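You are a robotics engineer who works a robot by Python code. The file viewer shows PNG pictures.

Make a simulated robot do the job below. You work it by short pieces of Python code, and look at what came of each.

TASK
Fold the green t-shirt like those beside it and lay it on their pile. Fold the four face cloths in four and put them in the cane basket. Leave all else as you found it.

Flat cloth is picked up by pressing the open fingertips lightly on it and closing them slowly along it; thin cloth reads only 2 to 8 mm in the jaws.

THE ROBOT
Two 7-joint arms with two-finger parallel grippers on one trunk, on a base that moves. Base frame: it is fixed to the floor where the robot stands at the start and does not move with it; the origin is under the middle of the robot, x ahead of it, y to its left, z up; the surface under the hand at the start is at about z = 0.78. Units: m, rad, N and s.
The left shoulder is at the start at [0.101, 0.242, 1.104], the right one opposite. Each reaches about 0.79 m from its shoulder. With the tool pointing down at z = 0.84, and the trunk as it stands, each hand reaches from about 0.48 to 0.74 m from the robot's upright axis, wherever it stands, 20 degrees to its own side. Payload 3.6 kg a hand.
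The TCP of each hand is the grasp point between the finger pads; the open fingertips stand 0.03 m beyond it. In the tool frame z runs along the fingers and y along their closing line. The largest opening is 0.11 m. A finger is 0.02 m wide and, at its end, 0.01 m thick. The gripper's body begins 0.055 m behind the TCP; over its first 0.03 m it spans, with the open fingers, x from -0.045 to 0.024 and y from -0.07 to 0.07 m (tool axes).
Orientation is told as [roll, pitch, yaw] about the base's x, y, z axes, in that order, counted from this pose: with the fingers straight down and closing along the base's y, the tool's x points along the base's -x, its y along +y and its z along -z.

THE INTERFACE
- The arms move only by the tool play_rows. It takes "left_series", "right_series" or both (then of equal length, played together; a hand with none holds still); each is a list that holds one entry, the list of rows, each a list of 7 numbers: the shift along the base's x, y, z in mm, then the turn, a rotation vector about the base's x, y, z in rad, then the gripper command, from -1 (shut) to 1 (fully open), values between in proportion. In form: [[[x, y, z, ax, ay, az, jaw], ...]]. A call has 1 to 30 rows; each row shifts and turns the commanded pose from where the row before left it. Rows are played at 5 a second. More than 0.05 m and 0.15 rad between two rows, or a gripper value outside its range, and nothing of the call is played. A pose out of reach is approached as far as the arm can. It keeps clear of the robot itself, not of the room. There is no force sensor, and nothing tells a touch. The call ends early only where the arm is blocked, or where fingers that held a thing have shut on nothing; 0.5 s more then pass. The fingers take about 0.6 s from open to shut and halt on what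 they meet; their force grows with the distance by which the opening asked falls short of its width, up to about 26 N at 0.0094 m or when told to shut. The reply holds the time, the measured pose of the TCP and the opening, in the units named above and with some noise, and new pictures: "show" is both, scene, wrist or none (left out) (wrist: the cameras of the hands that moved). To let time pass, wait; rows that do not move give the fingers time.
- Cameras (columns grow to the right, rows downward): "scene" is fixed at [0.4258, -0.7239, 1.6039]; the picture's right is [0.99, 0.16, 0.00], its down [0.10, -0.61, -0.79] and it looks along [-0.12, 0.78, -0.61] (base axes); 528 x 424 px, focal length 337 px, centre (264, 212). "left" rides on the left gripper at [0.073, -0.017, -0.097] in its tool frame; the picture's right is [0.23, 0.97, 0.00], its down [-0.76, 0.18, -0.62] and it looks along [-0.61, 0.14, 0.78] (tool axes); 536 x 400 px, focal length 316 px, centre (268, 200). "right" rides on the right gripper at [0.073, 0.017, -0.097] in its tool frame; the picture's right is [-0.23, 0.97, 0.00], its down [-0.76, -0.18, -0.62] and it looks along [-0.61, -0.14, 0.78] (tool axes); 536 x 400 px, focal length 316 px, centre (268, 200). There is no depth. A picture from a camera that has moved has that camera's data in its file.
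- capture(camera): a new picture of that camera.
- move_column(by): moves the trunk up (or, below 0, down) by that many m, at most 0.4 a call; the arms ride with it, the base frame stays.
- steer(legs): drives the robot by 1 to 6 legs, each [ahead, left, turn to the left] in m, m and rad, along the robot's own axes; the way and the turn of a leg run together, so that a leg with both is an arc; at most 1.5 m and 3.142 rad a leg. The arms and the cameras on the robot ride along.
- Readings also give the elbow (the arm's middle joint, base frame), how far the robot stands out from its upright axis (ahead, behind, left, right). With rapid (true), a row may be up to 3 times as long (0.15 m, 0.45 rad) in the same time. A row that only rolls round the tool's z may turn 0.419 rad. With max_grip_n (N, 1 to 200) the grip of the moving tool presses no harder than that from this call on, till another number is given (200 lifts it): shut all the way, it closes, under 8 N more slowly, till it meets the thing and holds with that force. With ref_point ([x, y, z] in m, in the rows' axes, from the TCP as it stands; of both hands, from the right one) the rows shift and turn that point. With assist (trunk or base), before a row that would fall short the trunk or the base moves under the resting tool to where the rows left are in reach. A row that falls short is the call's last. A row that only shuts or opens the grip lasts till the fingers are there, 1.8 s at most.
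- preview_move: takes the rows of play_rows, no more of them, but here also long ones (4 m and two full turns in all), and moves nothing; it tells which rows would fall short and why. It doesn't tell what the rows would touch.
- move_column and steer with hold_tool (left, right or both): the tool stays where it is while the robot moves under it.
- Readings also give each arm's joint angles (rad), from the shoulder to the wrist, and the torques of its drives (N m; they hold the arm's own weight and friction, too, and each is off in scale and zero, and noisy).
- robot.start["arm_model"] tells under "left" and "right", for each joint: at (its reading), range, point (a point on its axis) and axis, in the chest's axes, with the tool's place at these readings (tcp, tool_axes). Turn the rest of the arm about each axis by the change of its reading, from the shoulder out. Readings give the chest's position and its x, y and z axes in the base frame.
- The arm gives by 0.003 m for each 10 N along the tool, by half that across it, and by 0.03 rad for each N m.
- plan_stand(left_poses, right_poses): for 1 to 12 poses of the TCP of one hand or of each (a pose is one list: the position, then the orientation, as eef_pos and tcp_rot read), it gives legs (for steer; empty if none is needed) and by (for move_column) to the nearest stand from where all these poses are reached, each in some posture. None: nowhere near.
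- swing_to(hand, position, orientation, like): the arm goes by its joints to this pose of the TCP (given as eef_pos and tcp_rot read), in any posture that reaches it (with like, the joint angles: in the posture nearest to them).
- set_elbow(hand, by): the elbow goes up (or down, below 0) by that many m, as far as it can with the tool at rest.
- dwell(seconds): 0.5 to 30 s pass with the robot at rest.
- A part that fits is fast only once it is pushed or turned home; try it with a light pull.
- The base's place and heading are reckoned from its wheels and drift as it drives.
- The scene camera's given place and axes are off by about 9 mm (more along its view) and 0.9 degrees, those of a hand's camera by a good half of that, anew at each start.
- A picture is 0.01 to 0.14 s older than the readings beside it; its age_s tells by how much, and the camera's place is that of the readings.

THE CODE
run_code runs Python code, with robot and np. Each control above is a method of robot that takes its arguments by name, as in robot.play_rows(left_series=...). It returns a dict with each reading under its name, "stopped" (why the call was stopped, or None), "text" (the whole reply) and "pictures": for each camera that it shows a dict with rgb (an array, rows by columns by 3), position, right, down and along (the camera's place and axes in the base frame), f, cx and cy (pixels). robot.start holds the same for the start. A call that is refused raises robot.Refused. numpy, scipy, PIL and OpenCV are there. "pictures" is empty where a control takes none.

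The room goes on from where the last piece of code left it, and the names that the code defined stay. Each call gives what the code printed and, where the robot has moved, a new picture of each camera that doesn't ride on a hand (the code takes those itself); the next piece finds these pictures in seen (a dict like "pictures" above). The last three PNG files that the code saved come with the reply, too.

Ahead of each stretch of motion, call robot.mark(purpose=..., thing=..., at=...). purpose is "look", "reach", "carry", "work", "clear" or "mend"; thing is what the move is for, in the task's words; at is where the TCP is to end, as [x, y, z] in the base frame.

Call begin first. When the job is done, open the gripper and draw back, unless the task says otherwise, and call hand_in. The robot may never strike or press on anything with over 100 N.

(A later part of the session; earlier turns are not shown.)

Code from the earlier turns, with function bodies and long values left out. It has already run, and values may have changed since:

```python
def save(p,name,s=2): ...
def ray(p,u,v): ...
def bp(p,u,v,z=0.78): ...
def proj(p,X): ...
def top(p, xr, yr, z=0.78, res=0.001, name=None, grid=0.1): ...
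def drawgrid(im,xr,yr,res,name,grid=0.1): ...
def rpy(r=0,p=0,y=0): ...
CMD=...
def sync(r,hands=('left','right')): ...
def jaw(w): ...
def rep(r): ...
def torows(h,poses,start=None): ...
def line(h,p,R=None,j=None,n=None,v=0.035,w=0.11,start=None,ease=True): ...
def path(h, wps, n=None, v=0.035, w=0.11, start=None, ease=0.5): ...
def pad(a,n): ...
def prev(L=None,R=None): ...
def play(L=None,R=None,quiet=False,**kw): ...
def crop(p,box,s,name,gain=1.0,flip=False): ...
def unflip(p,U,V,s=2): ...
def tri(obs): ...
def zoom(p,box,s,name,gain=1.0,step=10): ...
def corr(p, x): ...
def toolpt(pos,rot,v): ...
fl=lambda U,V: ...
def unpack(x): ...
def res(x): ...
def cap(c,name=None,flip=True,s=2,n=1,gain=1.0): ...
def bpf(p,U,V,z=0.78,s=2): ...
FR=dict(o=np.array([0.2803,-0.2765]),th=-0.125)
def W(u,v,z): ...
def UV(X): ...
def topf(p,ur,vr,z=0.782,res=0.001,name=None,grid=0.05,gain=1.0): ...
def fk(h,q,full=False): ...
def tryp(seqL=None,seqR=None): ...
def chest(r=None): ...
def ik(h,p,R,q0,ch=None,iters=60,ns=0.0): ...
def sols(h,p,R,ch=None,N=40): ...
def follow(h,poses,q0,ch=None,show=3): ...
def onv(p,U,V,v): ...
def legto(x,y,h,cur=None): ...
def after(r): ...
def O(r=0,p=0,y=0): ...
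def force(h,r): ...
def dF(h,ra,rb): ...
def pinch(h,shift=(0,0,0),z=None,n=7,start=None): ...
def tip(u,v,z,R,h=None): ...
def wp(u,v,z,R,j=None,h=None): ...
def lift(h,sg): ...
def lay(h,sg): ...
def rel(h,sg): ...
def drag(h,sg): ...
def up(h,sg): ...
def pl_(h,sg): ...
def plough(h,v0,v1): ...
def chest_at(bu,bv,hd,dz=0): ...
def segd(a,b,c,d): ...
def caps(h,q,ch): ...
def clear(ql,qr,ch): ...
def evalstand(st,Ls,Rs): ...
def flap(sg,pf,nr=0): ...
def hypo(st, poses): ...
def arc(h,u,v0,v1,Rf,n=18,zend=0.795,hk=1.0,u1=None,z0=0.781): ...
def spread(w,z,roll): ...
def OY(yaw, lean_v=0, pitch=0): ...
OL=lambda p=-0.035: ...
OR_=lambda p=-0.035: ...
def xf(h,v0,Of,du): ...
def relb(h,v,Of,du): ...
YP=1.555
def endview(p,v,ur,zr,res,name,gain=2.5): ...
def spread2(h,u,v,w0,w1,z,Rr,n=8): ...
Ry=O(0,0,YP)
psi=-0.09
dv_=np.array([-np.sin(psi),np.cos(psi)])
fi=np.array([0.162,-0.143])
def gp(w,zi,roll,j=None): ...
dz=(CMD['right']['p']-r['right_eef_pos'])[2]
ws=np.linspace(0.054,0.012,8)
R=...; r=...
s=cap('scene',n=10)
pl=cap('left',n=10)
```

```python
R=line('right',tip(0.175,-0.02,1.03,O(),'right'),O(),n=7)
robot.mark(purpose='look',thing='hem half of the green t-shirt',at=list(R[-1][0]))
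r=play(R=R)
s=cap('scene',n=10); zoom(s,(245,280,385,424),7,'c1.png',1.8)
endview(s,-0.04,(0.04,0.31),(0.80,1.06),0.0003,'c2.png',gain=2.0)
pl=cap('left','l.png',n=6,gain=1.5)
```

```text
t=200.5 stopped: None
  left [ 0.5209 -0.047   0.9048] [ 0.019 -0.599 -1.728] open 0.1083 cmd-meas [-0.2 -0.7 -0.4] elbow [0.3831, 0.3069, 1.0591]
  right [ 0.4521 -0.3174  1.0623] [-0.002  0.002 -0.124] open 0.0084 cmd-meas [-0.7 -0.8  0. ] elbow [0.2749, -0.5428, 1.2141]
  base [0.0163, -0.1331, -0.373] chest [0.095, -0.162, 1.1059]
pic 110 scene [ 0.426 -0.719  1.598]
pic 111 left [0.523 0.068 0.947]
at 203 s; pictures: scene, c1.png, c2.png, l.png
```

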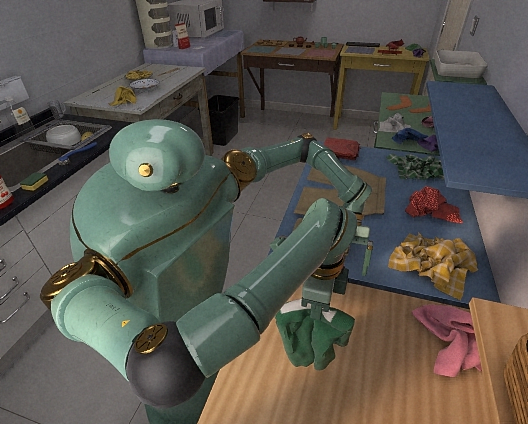

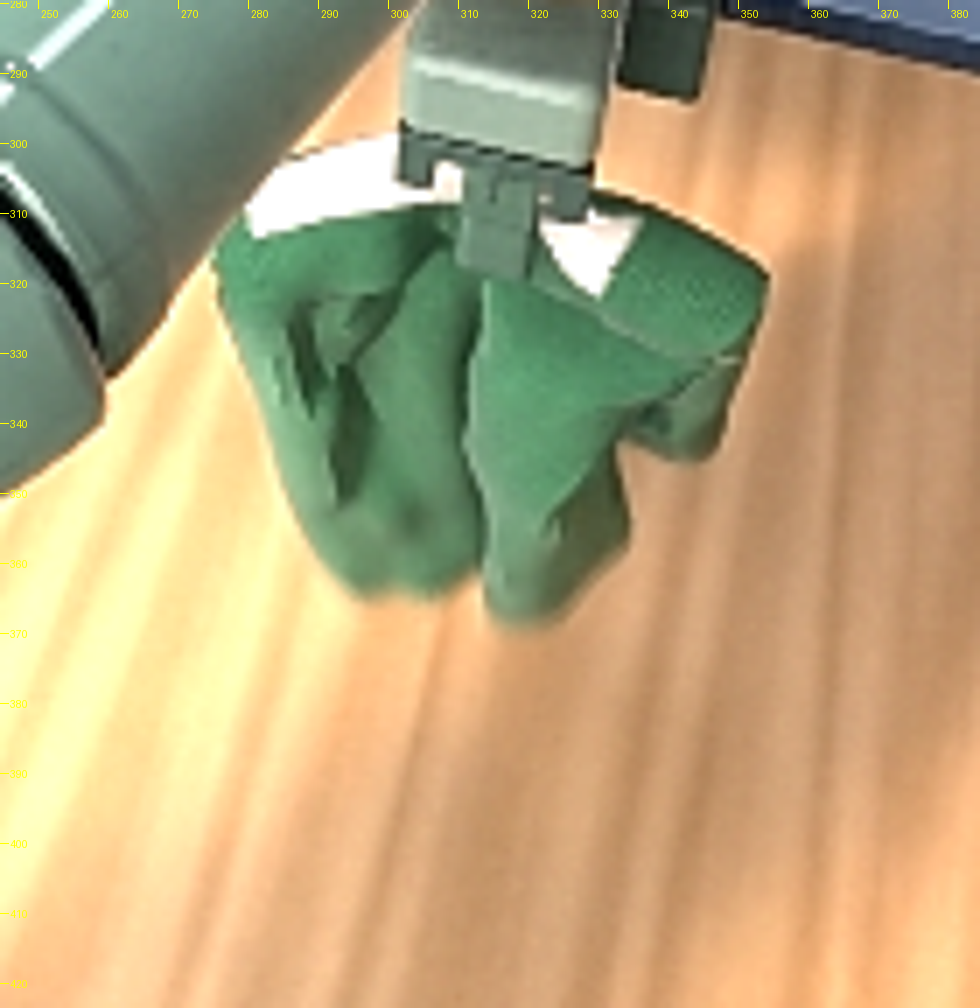

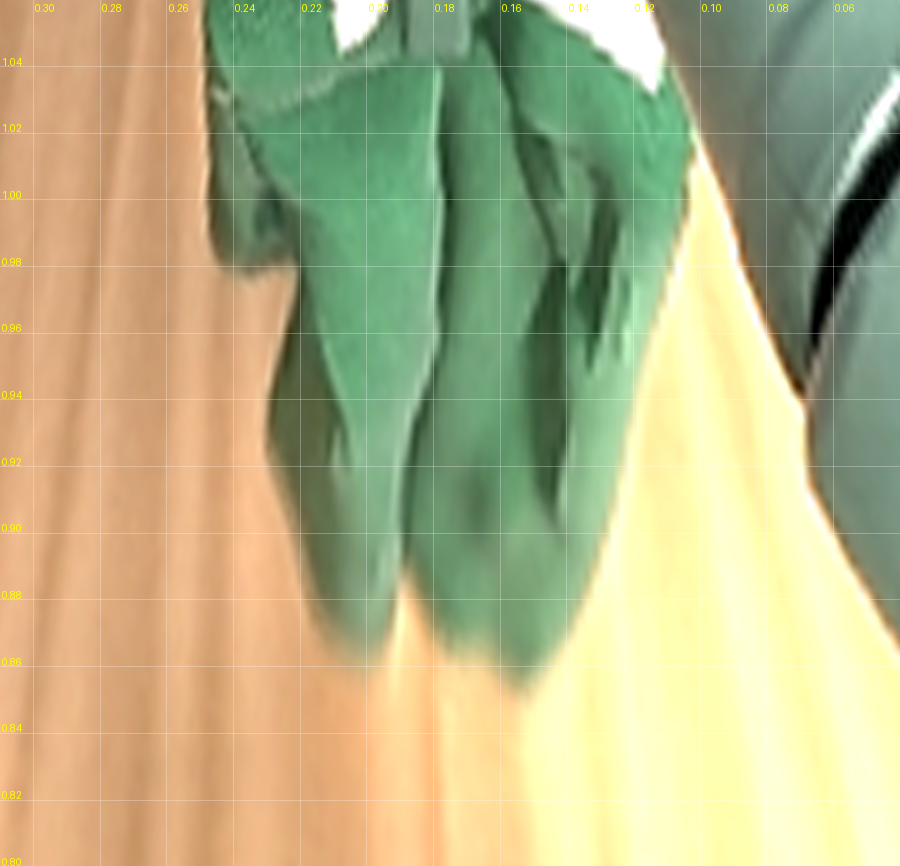

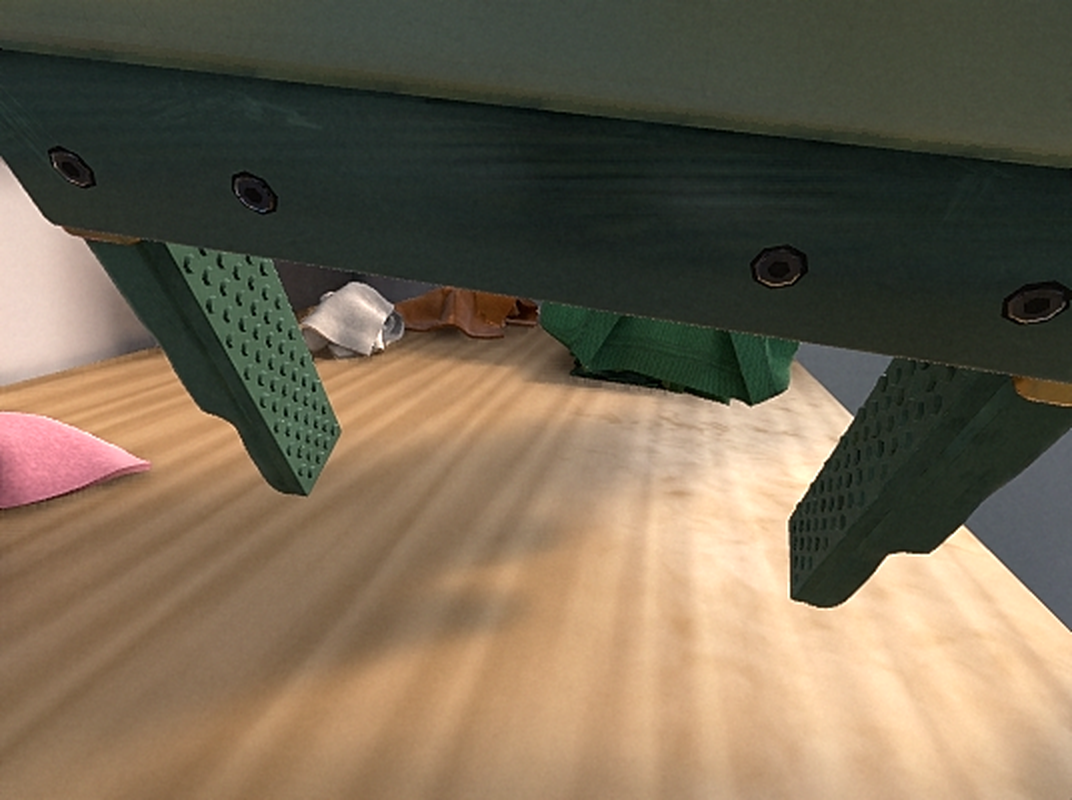

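```python
R=path('right',[wp(0.175,-0.10,1.005,O(),-1,'right'),wp(0.175,-0.115,0.985,O(),-1,'right'),wp(0.175,-0.08,0.945,O(),-1,'right'),wp(0.175,0.02,0.85,O(-0.15),-1,'right'),wp(0.175,0.075,0.803,O(-0.3),-1,'right')],n=22,ease=0.3)
R+=[wp(0.175,0.078,0.805,O(-0.3),jaw(0.03),'right'),wp(0.175,0.085,0.808,O(-0.3),jaw(0.05),'right')]
R+=path('right',[wp(0.175,0.125,0.81,O(-0.2),jaw(0.05),'right')],start=R[-1],n=4)
L=line('left',tip(0.21,0.33,0.93,OY(-1.6,-0.45,0),'left'),OY(-1.6,-0.45,0),jaw(0.11),n=9)
r=prev(L,R)
if 'every row' in r['text']:
    robot.mark(purpose='mend',thing='lay the green t-shirt hem side up',at=list(R[21][0]))
    r=play(L,R,quiet=True)
    R=path('right',[wp(0.17,0.125,0.86,O(-0.1),jaw(0.05),'right'),wp(0.12,-0.03,0.92,O(0,0,0.7),jaw(0.03),'right'),wp(0.165,-0.09,0.90,O(0,0,YP),jaw(0.02),'right')],n=18,ease=0.3)
    r=play(R=R)
    s=cap('scene',n=6); zoom(s,(245,290,385,424),7,'c1.png',1.6)
    pl=cap('left','l.png',n=4,gain=1.3); pr=cap('right','r.png',n=3,gain=1.2)
```

```text
every row is in reach
t=212.7 stopped: None
  left [0.5312 0.0381 0.9572] [ 0.017 -0.449 -1.728] open 0.1083 cmd-meas [ 0.2 -0.4 -0.6] elbow [0.346, 0.3331, 1.1028]
  right [ 0.4327 -0.3858  0.9322] [-0.002 -0.002  1.429] open 0.0213 cmd-meas [ 0.1 -0.6  0.1] elbow [0.2522, -0.5978, 1.0428]
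  base [0.0163, -0.1331, -0.373] chest [0.0942, -0.162, 1.107]
pic 112 scene [ 0.426 -0.719  1.598]
pic 113 left [0.532 0.146 1.016]
pic 114 right [ 0.406 -0.449  1.025]
at 213 s; pictures: scene, c1.png, l.png, r.png
```

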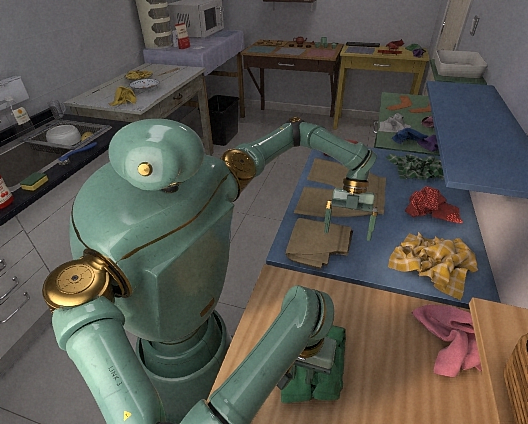

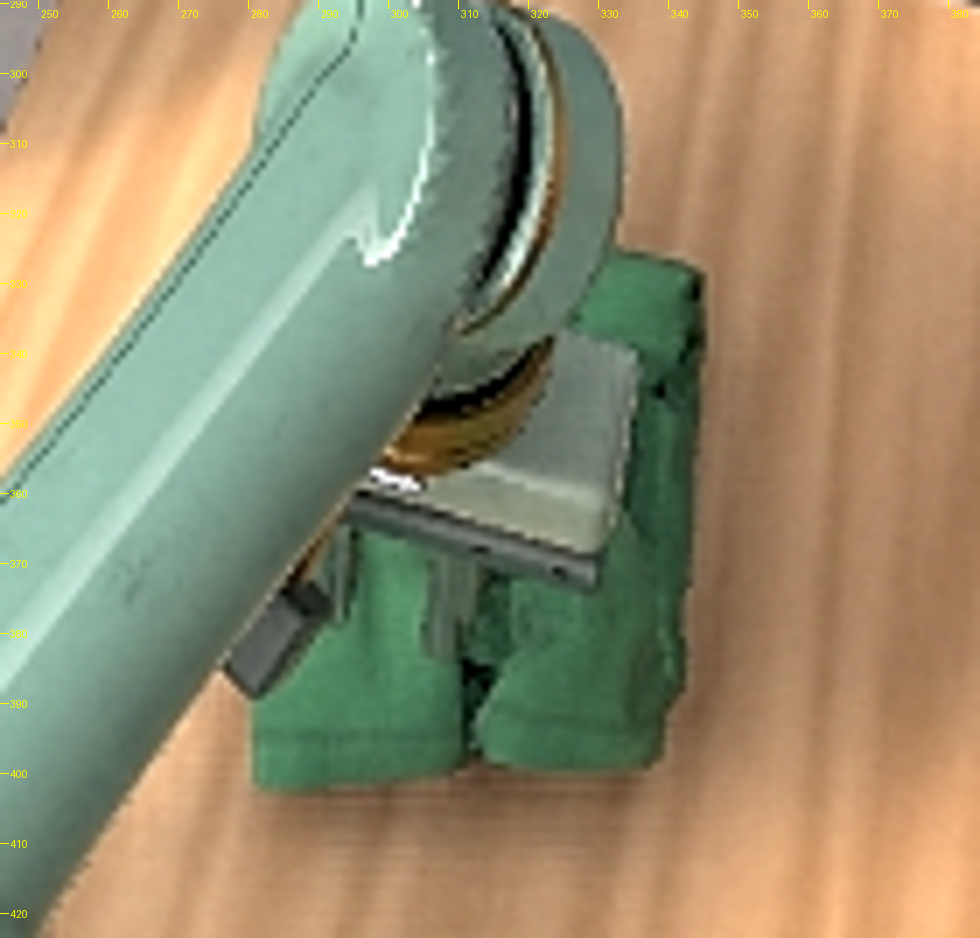

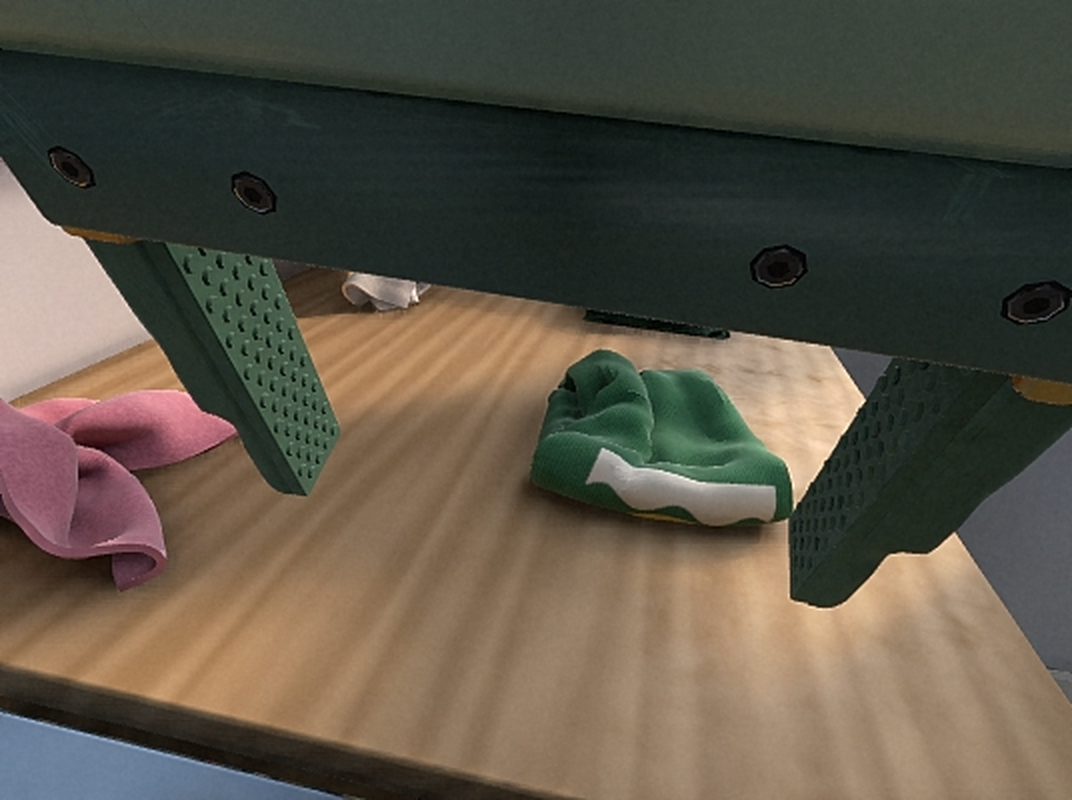

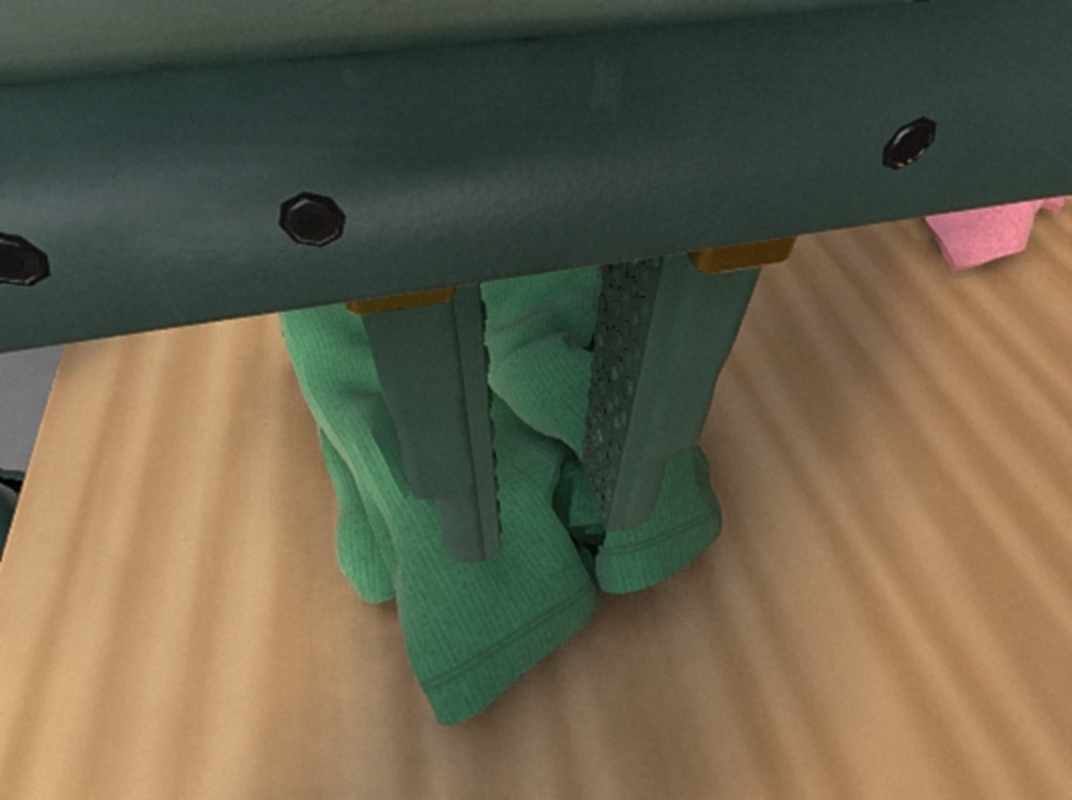

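```python
X,e=tri([(pr,*fl(447,724)),(s,245+257/7,290+790/7)]); print(UV(X),e)
X,e=tri([(pr,*fl(598,570)),(s,245+472/7,290+745/7)]); print(UV(X),e)
X,e=tri([(pr,*fl(578,480)),(s,245+478/7,290+678/7)]); print(UV(X),e)
topf(pr,(0.03,0.33),(-0.2,0.2),z=0.815,res=0.0004,name='t3.png',gain=1.3,grid=0.025)
topf(pl,(0.03,0.33),(-0.2,0.2),z=0.81,res=0.0004,name='t2.png',gain=1.8,grid=0.025);
```

```text
[ 0.1326 -0.0985  0.7822] [array([-4.7,  1.4]), array([-1.4, -0.4])]
[ 0.2005 -0.0539  0.7656] [array([-0.4, -3.8]), array([ 0.5, -1.4])]
[ 0.1936 -0.0562  0.8346] [array([ -9.8, -12.8]), array([-1.1, -5.4])]
at 213 s; pictures: t3.png, t2.png
```

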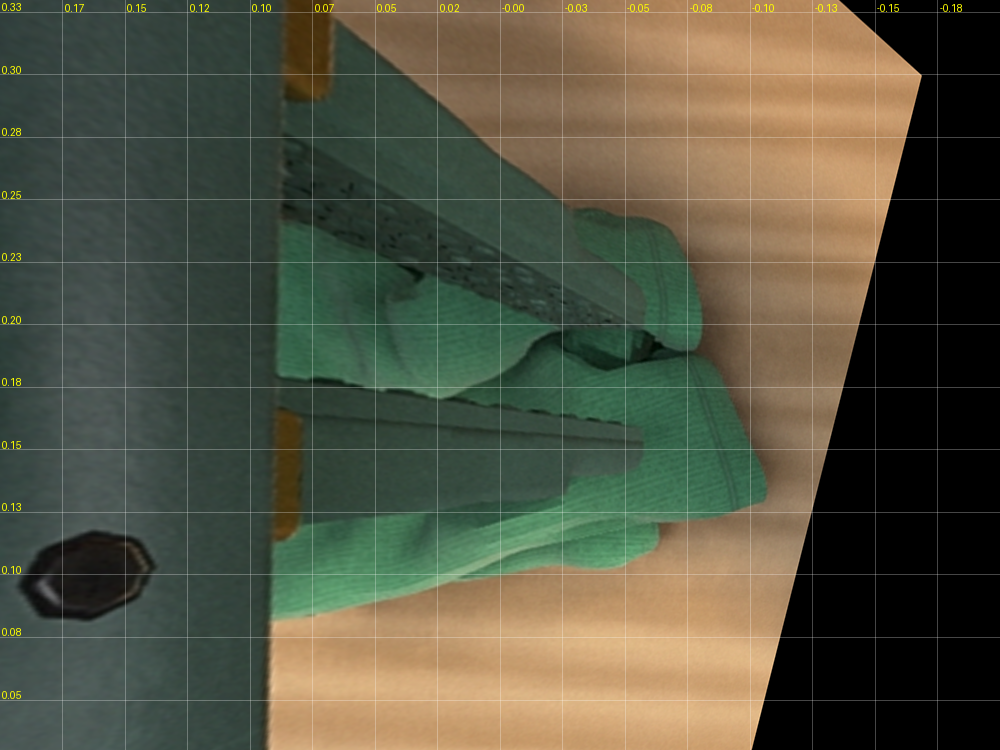

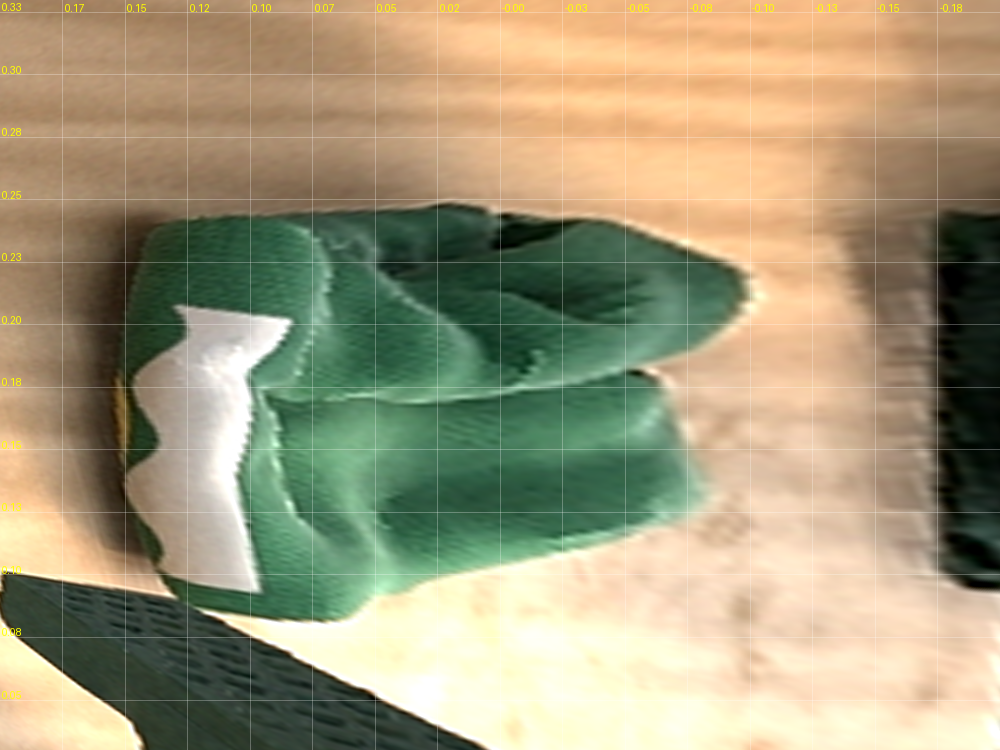

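```python
R=path('right',[wp(0.189,-0.05,0.845,Ry,jaw(0.002),'right'),wp(0.189,-0.047,0.795,Ry,jaw(0.002),'right')],n=7)
R+=[wp(0.189-0.004*s,-0.047,0.795-0.005*min(1,2*s),Ry,jaw(0.002+0.108*s),'right') for s in np.linspace(0.08,1,12)]
robot.mark(purpose='mend',thing='spread the pleat in the hem of the green t-shirt',at=list(R[-1][0]))
r=play(R=R)
pl=cap('left',n=4,gain=1.3); pr=cap('right','r.png',n=3,gain=1.2)
topf(pl,(0.03,0.33),(-0.2,0.2),z=0.805,res=0.0004,name='t2.png',gain=1.8,grid=0.025);
```

```text
t=226.3 stopped: None
  left [0.5313 0.0382 0.9571] [ 0.017 -0.449 -1.726] open 0.1083 cmd-meas [ 0.1 -0.5 -0.5] elbow [0.346, 0.3331, 1.1028]
  right [ 0.458  -0.3463  0.8227] [ 0.    -0.004  1.426] open 0.1095 cmd-meas [-0.   0.1 -0.4] elbow [0.2529, -0.543, 0.9521]
  base [0.0163, -0.1331, -0.373] chest [0.0943, -0.1618, 1.1071]
pic 115 left [0.532 0.146 1.016]
pic 116 right [ 0.432 -0.409  0.915]
at 227 s; pictures: scene, r.png, t2.png
```

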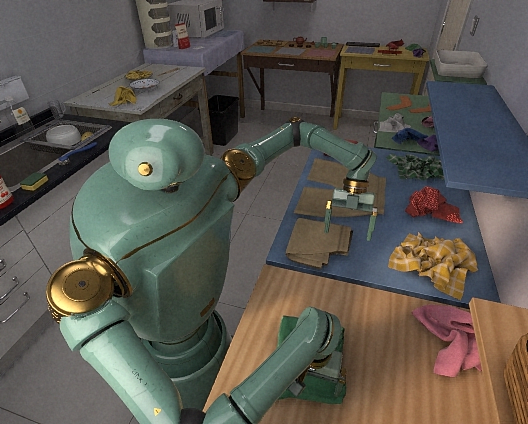

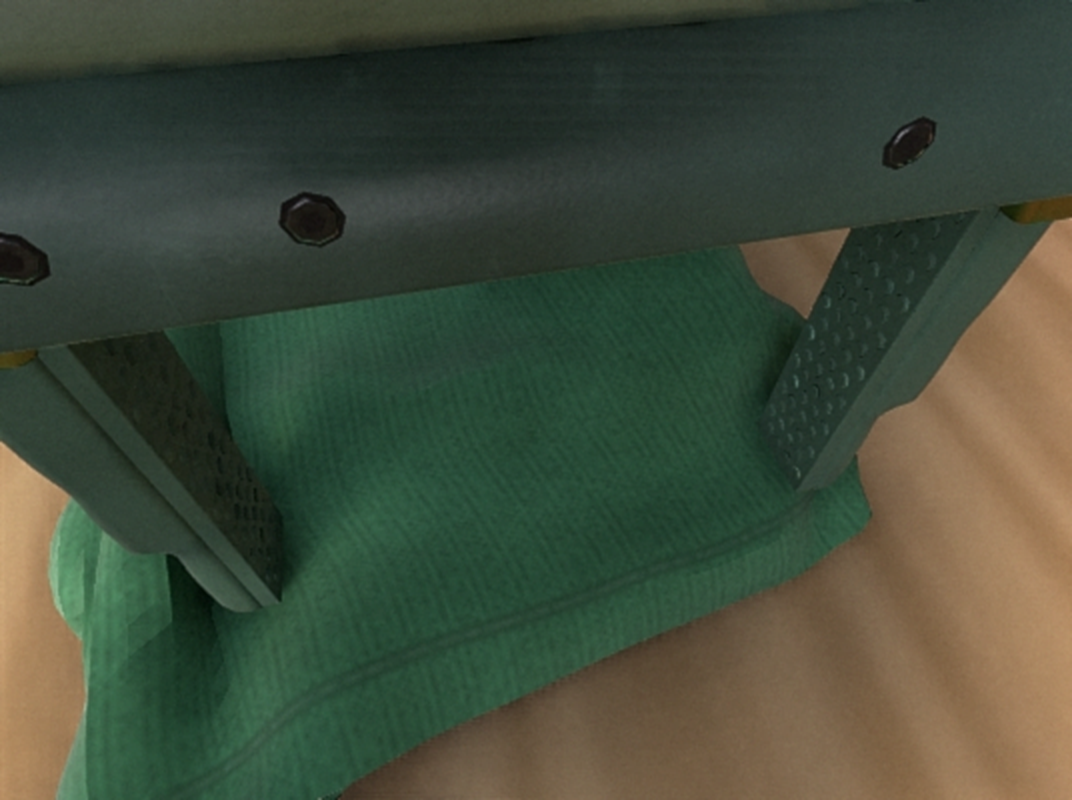

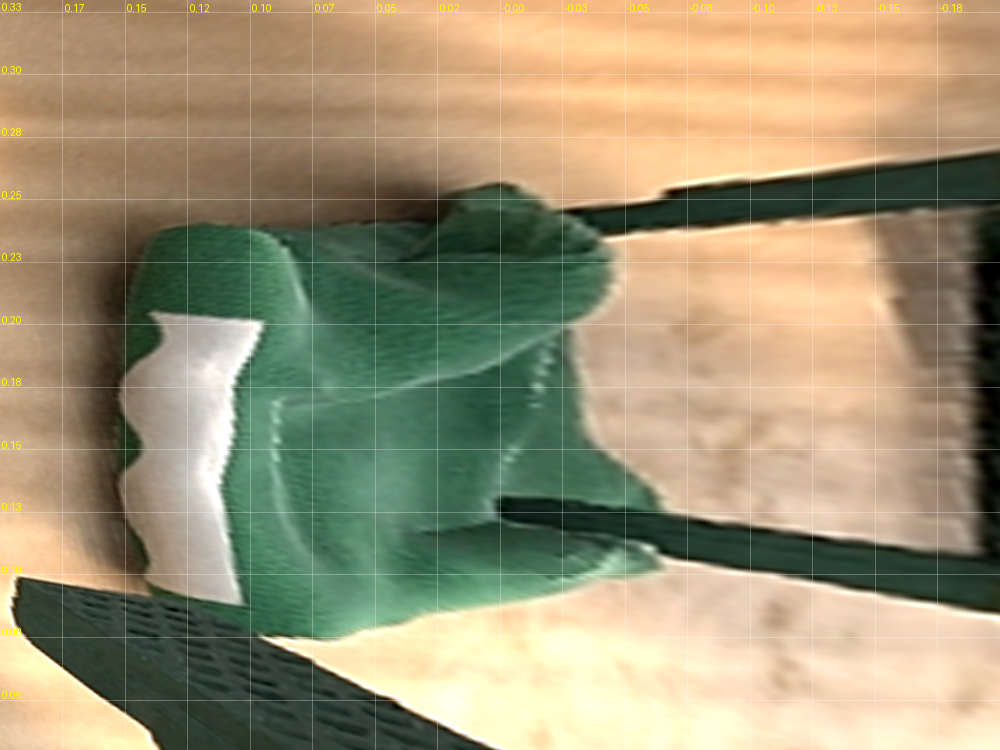

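```python
R=path('right',[wp(0.183,-0.05,0.84,Ry,jaw(0.11),'right'),wp(0.165,-0.05,0.96,Ry,jaw(0.11),'right')],n=7)
r=play(R=R)
pl=cap('left','l.png',n=4,gain=1.3); pr=cap('right','r.png',n=3,gain=1.2)
topf(pr,(0.03,0.33),(-0.2,0.2),z=0.805,res=0.0004,name='t2.png',gain=1.3,grid=0.025);
```

```text
t=228.5 stopped: None
  left [0.5313 0.0381 0.957 ] [ 0.017 -0.449 -1.726] open 0.1083 cmd-meas [ 0.1 -0.4 -0.4] elbow [0.346, 0.3331, 1.1028]
  right [ 0.4378 -0.3463  0.9932] [ 0.002 -0.002  1.43 ] open 0.1097 cmd-meas [-0.  -0.4 -0.9] elbow [0.28, -0.573, 1.096]
  base [0.0163, -0.1331, -0.373] chest [0.0943, -0.1619, 1.1073]
pic 117 left [0.532 0.145 1.016]
pic 118 right [ 0.411 -0.409  1.086]
at 228 s; pictures: scene, l.png, r.png, t2.png
```

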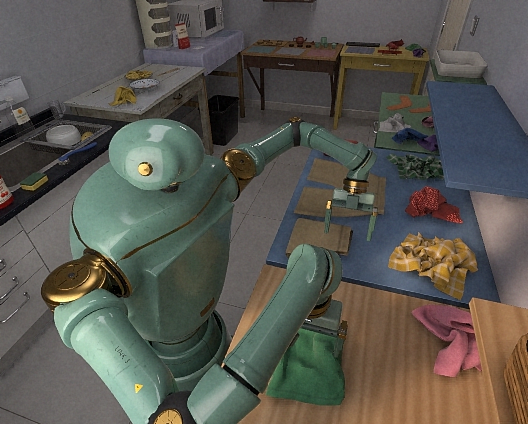

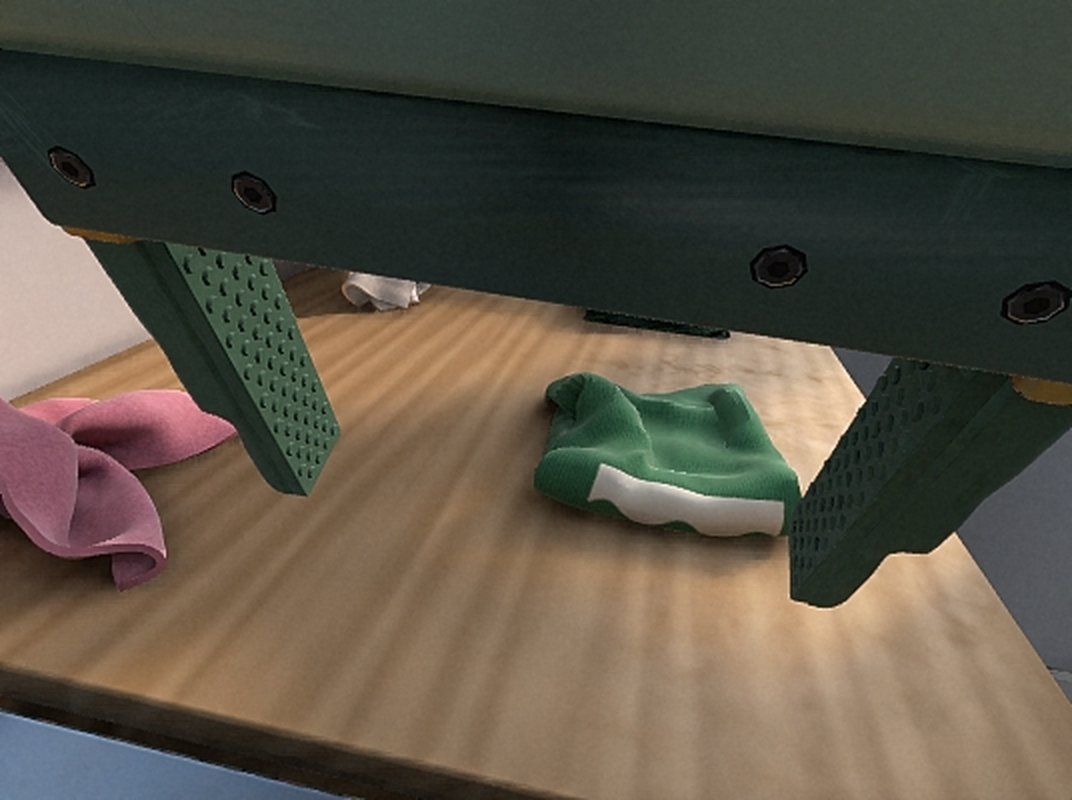

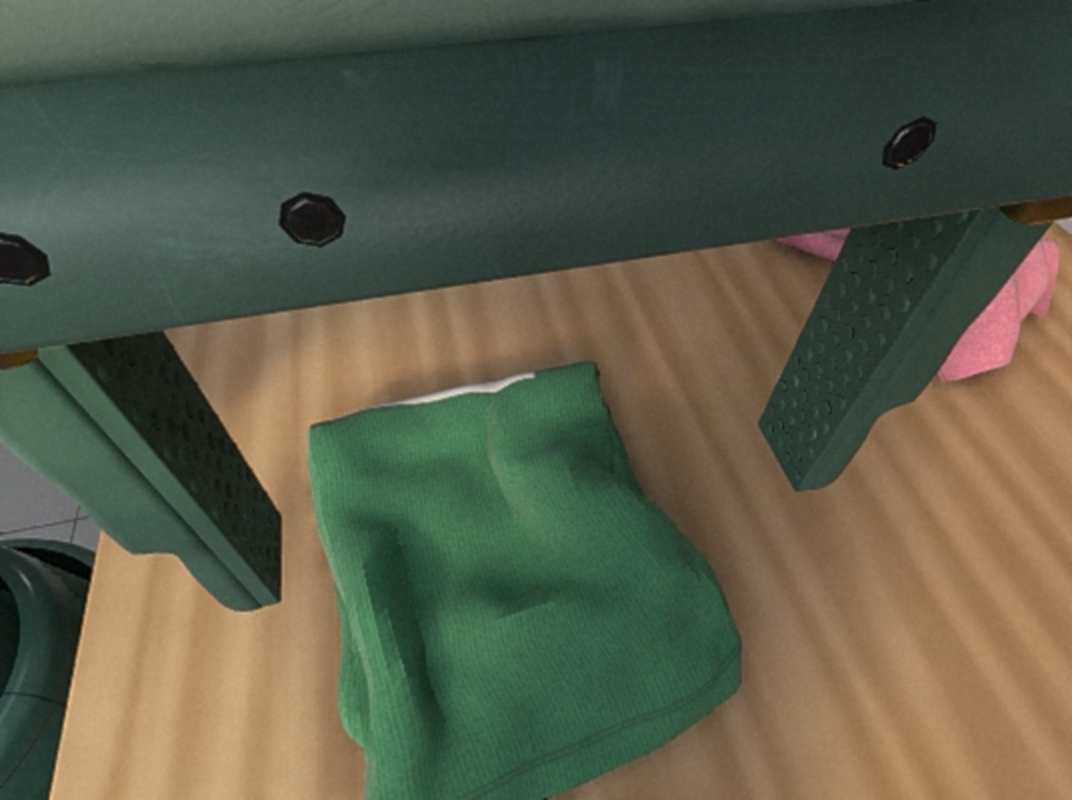

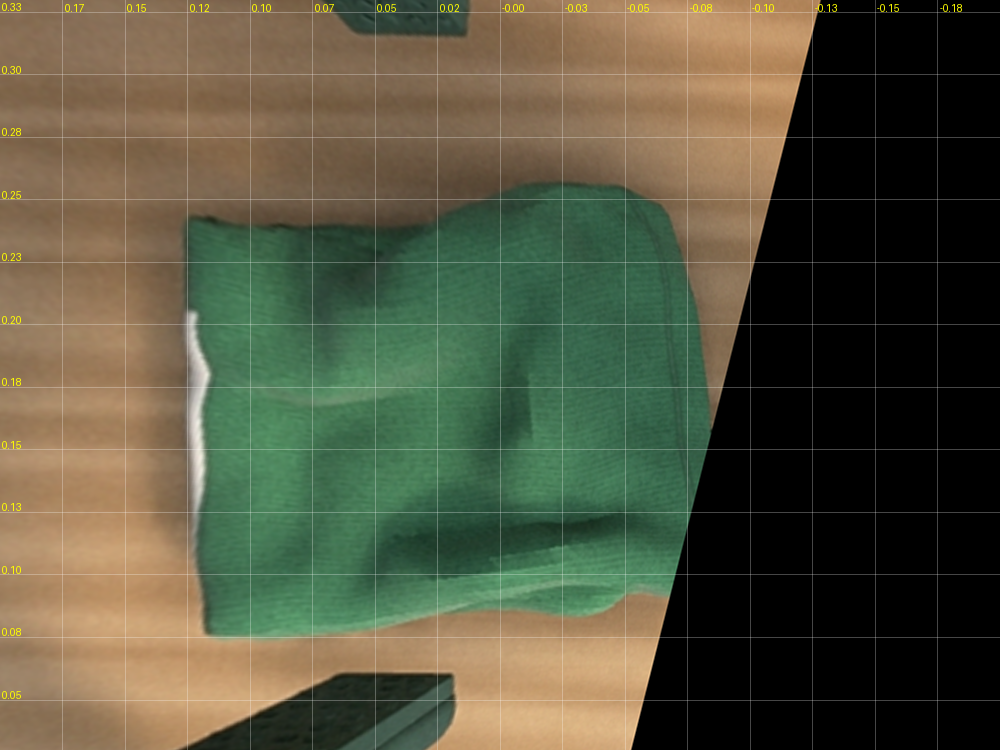

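```python
R=path('right',[wp(0.16,0.02,0.86,Ry,jaw(0.10),'right'),wp(0.16,0.025,0.787,Ry,jaw(0.10),'right')],n=9)
robot.mark(purpose='mend',thing='turn the folded green t-shirt to reopen it',at=list(W(0.115,0.02,0.82)))
r=play(R=R)
zc=UV(r['right_eef_pos'])[2]-0.03-0.0023; dz=(CMD['right']['p']-r['right_eef_pos'])[2]; print(zc,dz)
zt=zc-0.0022 if dz<-0.001 else 0.7845
R=line('right',tip(0.115,0.02,zt,O(0,0,0.0),'right'),O(0,0,0.0),n=20)
r=play(R=R)
pr=cap('right','r.png',n=3,gain=1.2); s=cap('scene',n=6); topf(s,(-0.05,0.35),(-0.2,0.2),z=0.795,res=0.0005,name='top.png',gain=1.2);
pl=cap('left','l.png',n=4,gain=1.3)
```

```text
t=230.8 stopped: None
  left [0.5311 0.0382 0.9571] [ 0.017 -0.449 -1.728] open 0.1083 cmd-meas [ 0.3 -0.5 -0.5] elbow [0.346, 0.3331, 1.1028]
  right [ 0.4423 -0.2711  0.8213] [0.    0.001 1.435] open 0.0995 cmd-meas [-0.1 -0.5 -2. ] elbow [0.277, -0.502, 0.956]
  base [0.0163, -0.1331, -0.373] chest [0.0938, -0.1617, 1.1079]
0.789 -0.002000000000000113
t=235.3 stopped: None
  left [0.5311 0.0384 0.9572] [ 0.017 -0.449 -1.728] open 0.1083 cmd-meas [ 0.3 -0.7 -0.6] elbow [0.346, 0.3331, 1.1028]
  right [ 0.3973 -0.271   0.8217] [-0.004 -0.005 -0.117] open 0.0995 cmd-meas [-0.4  0.  -2.6] elbow [0.2801, -0.535, 0.9949]
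  base [0.0163, -0.1331, -0.373] chest [0.094, -0.1616, 1.1075]
pic 119 right [ 0.333 -0.246  0.914]
pic 120 scene [ 0.426 -0.719  1.598]
pic 121 left [0.532 0.146 1.016]
at 235 s; pictures: scene, r.png, top.png, l.png
```

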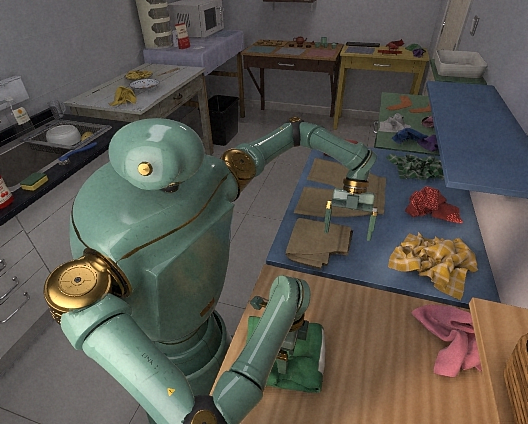

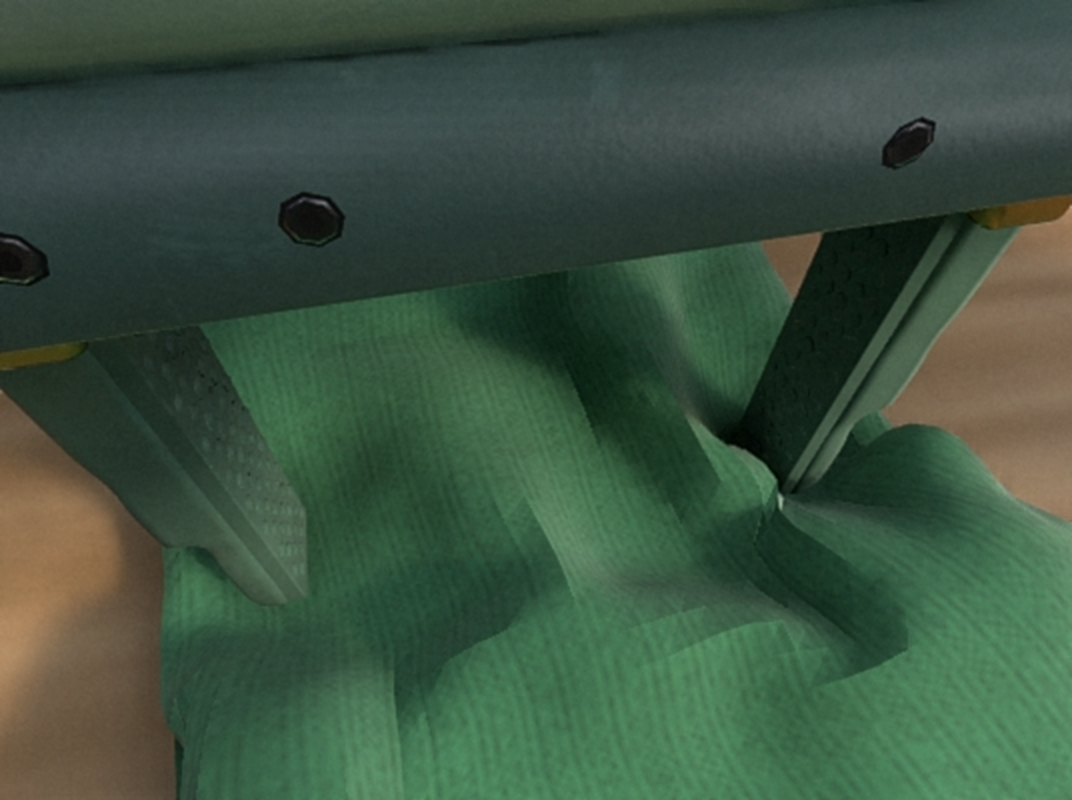

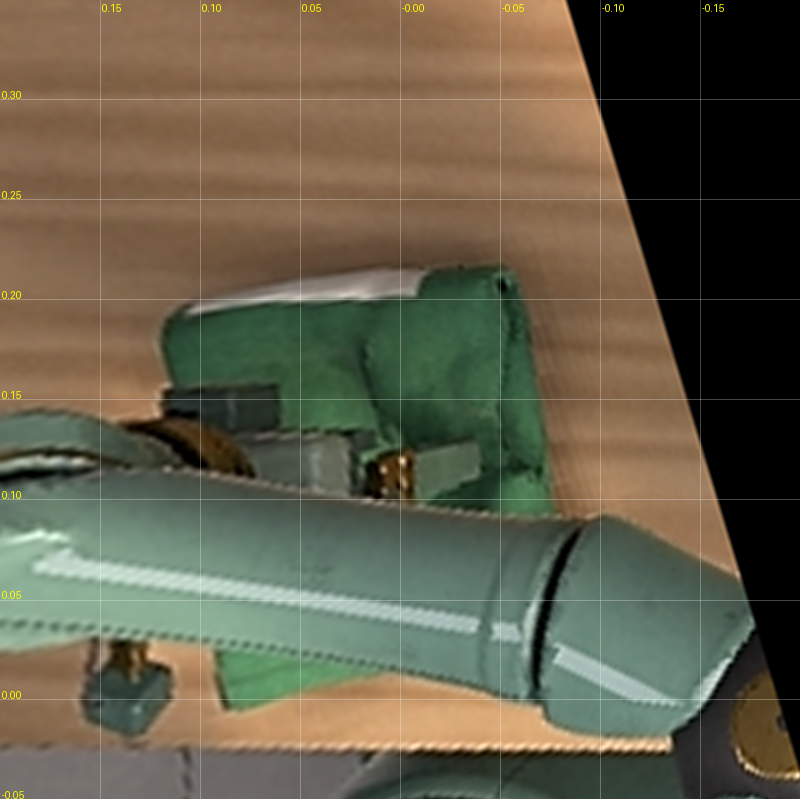

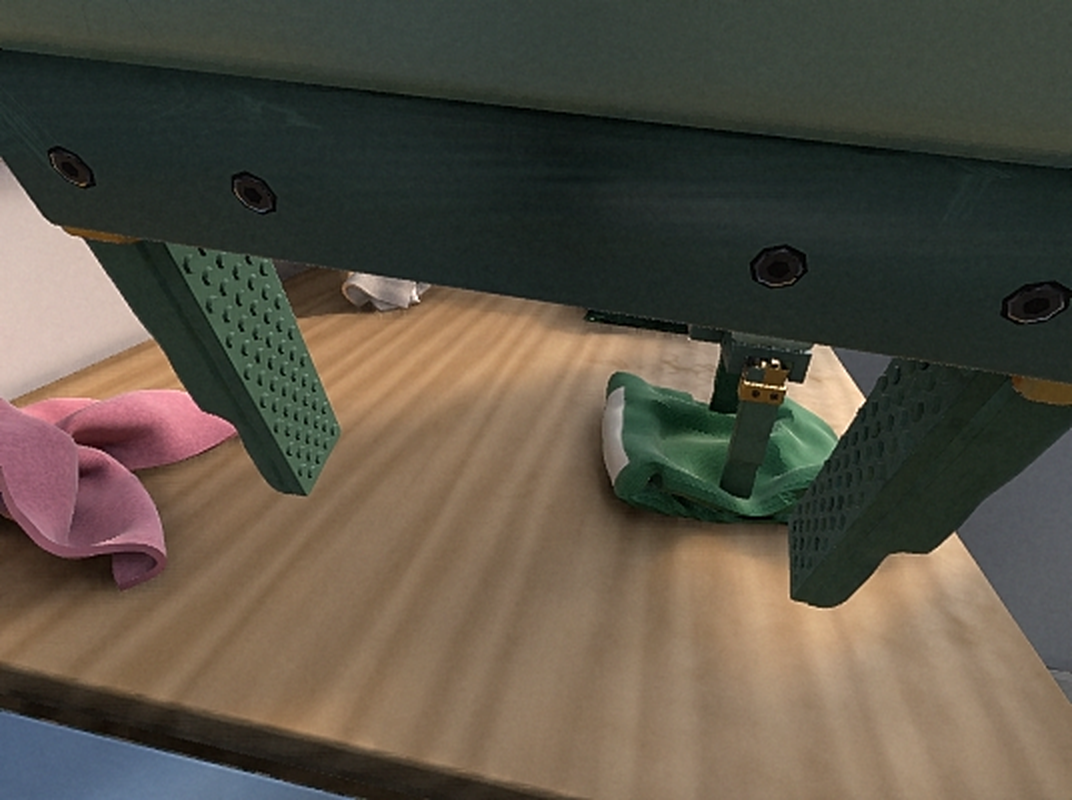

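```python
pl=cap('left','l.png',n=2); pr=cap('right','r.png',n=2); ps=cap('scene','s.png',n=2)
```

```text
pic 122 left [0.532 0.146 1.016]
pic 123 right [ 0.333 -0.246  0.914]
pic 124 scene [ 0.426 -0.719  1.598]
at 235 s; pictures: l.png, r.png, s.png
```

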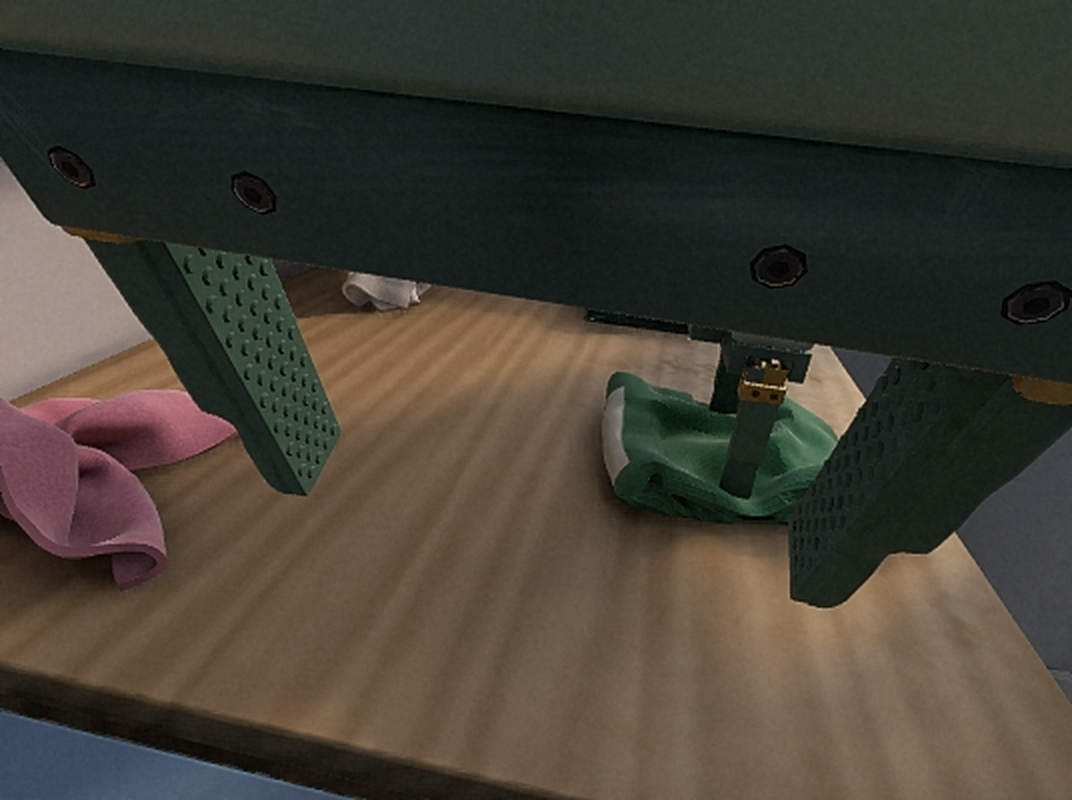

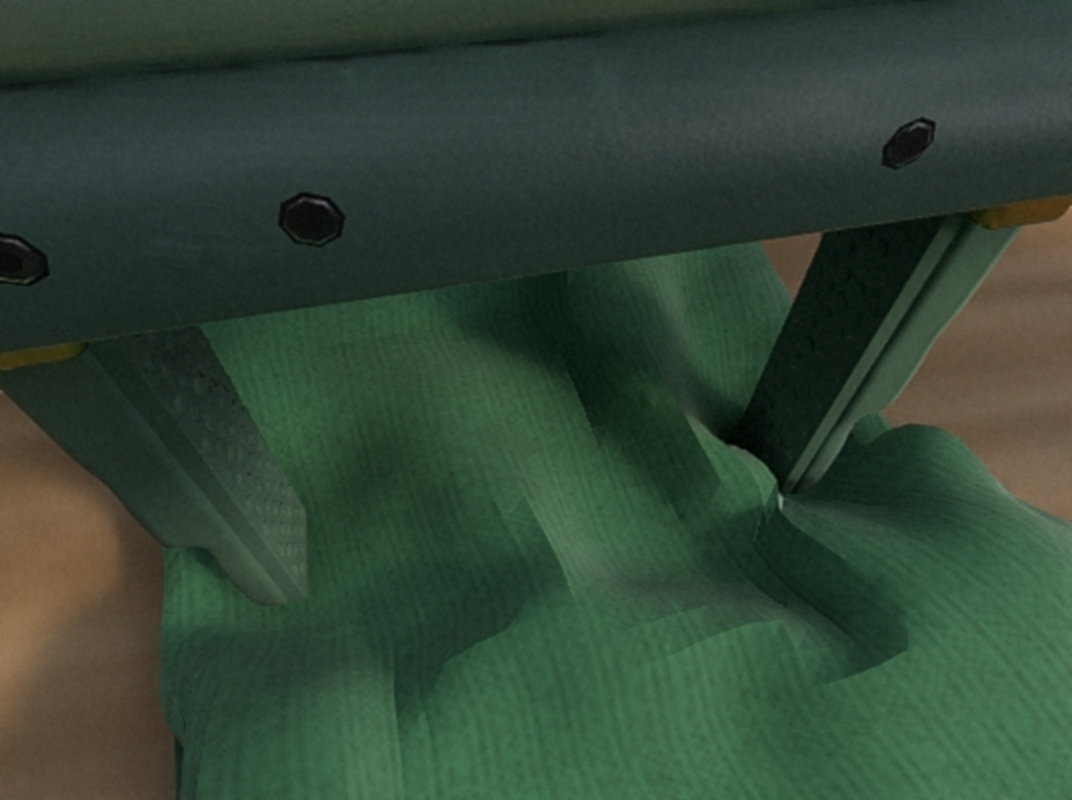

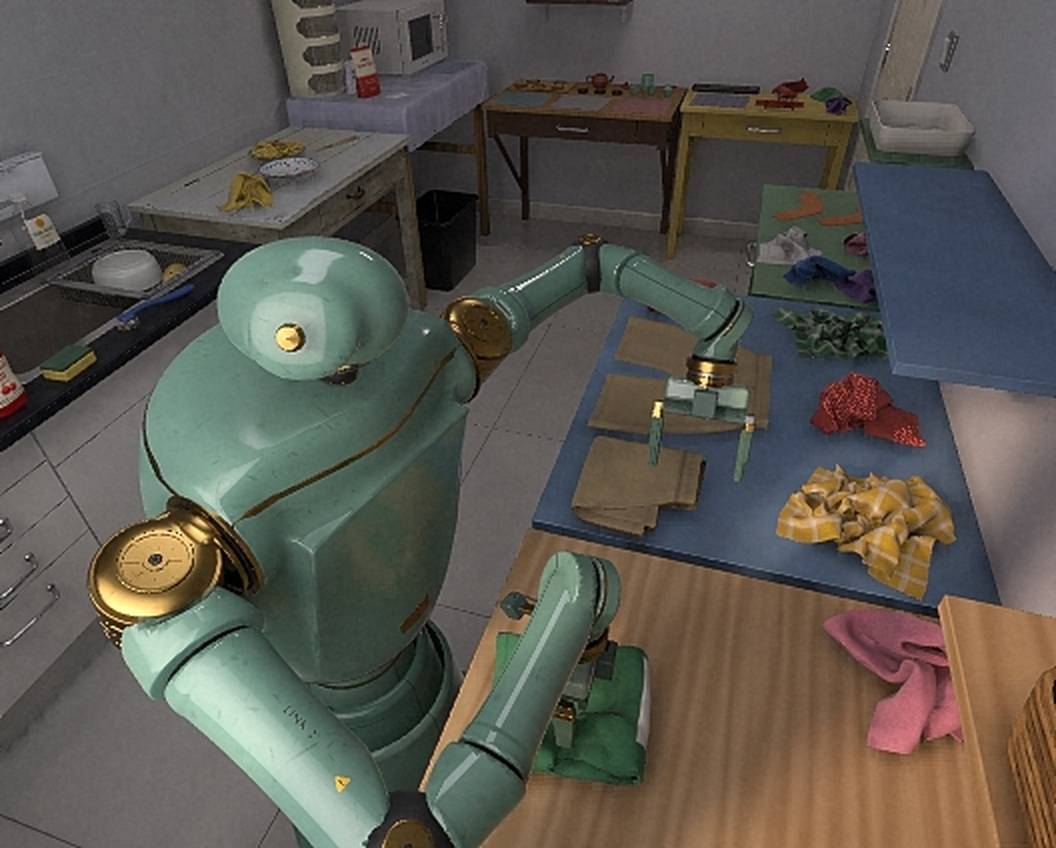

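```python
RR=OY(1.6,0.16,0); RL=OY(-1.54,-0.16,0)
R=path('right',[wp(0.115,0.02,0.84,O(),jaw(0.10)),wp(0.10,-0.06,0.90,OY(0.7,0.1,0),jaw(0.08)),wp(0.09,-0.11,0.92,OY(1.6,0.16,0),jaw(0.06))],n=20)
L=path('left',[wp(0.13,0.24,0.93,RL,jaw(0.06))],n=20)
r=prev(L,R)
print(legto(*W(-0.35,0.04,0)[:2],FR['th']))
```

```text
every row is in reach
[-0.06121987648416987, -0.0777136227392368, 0.24800000000000022]
at 235 s; pictures: scene
```

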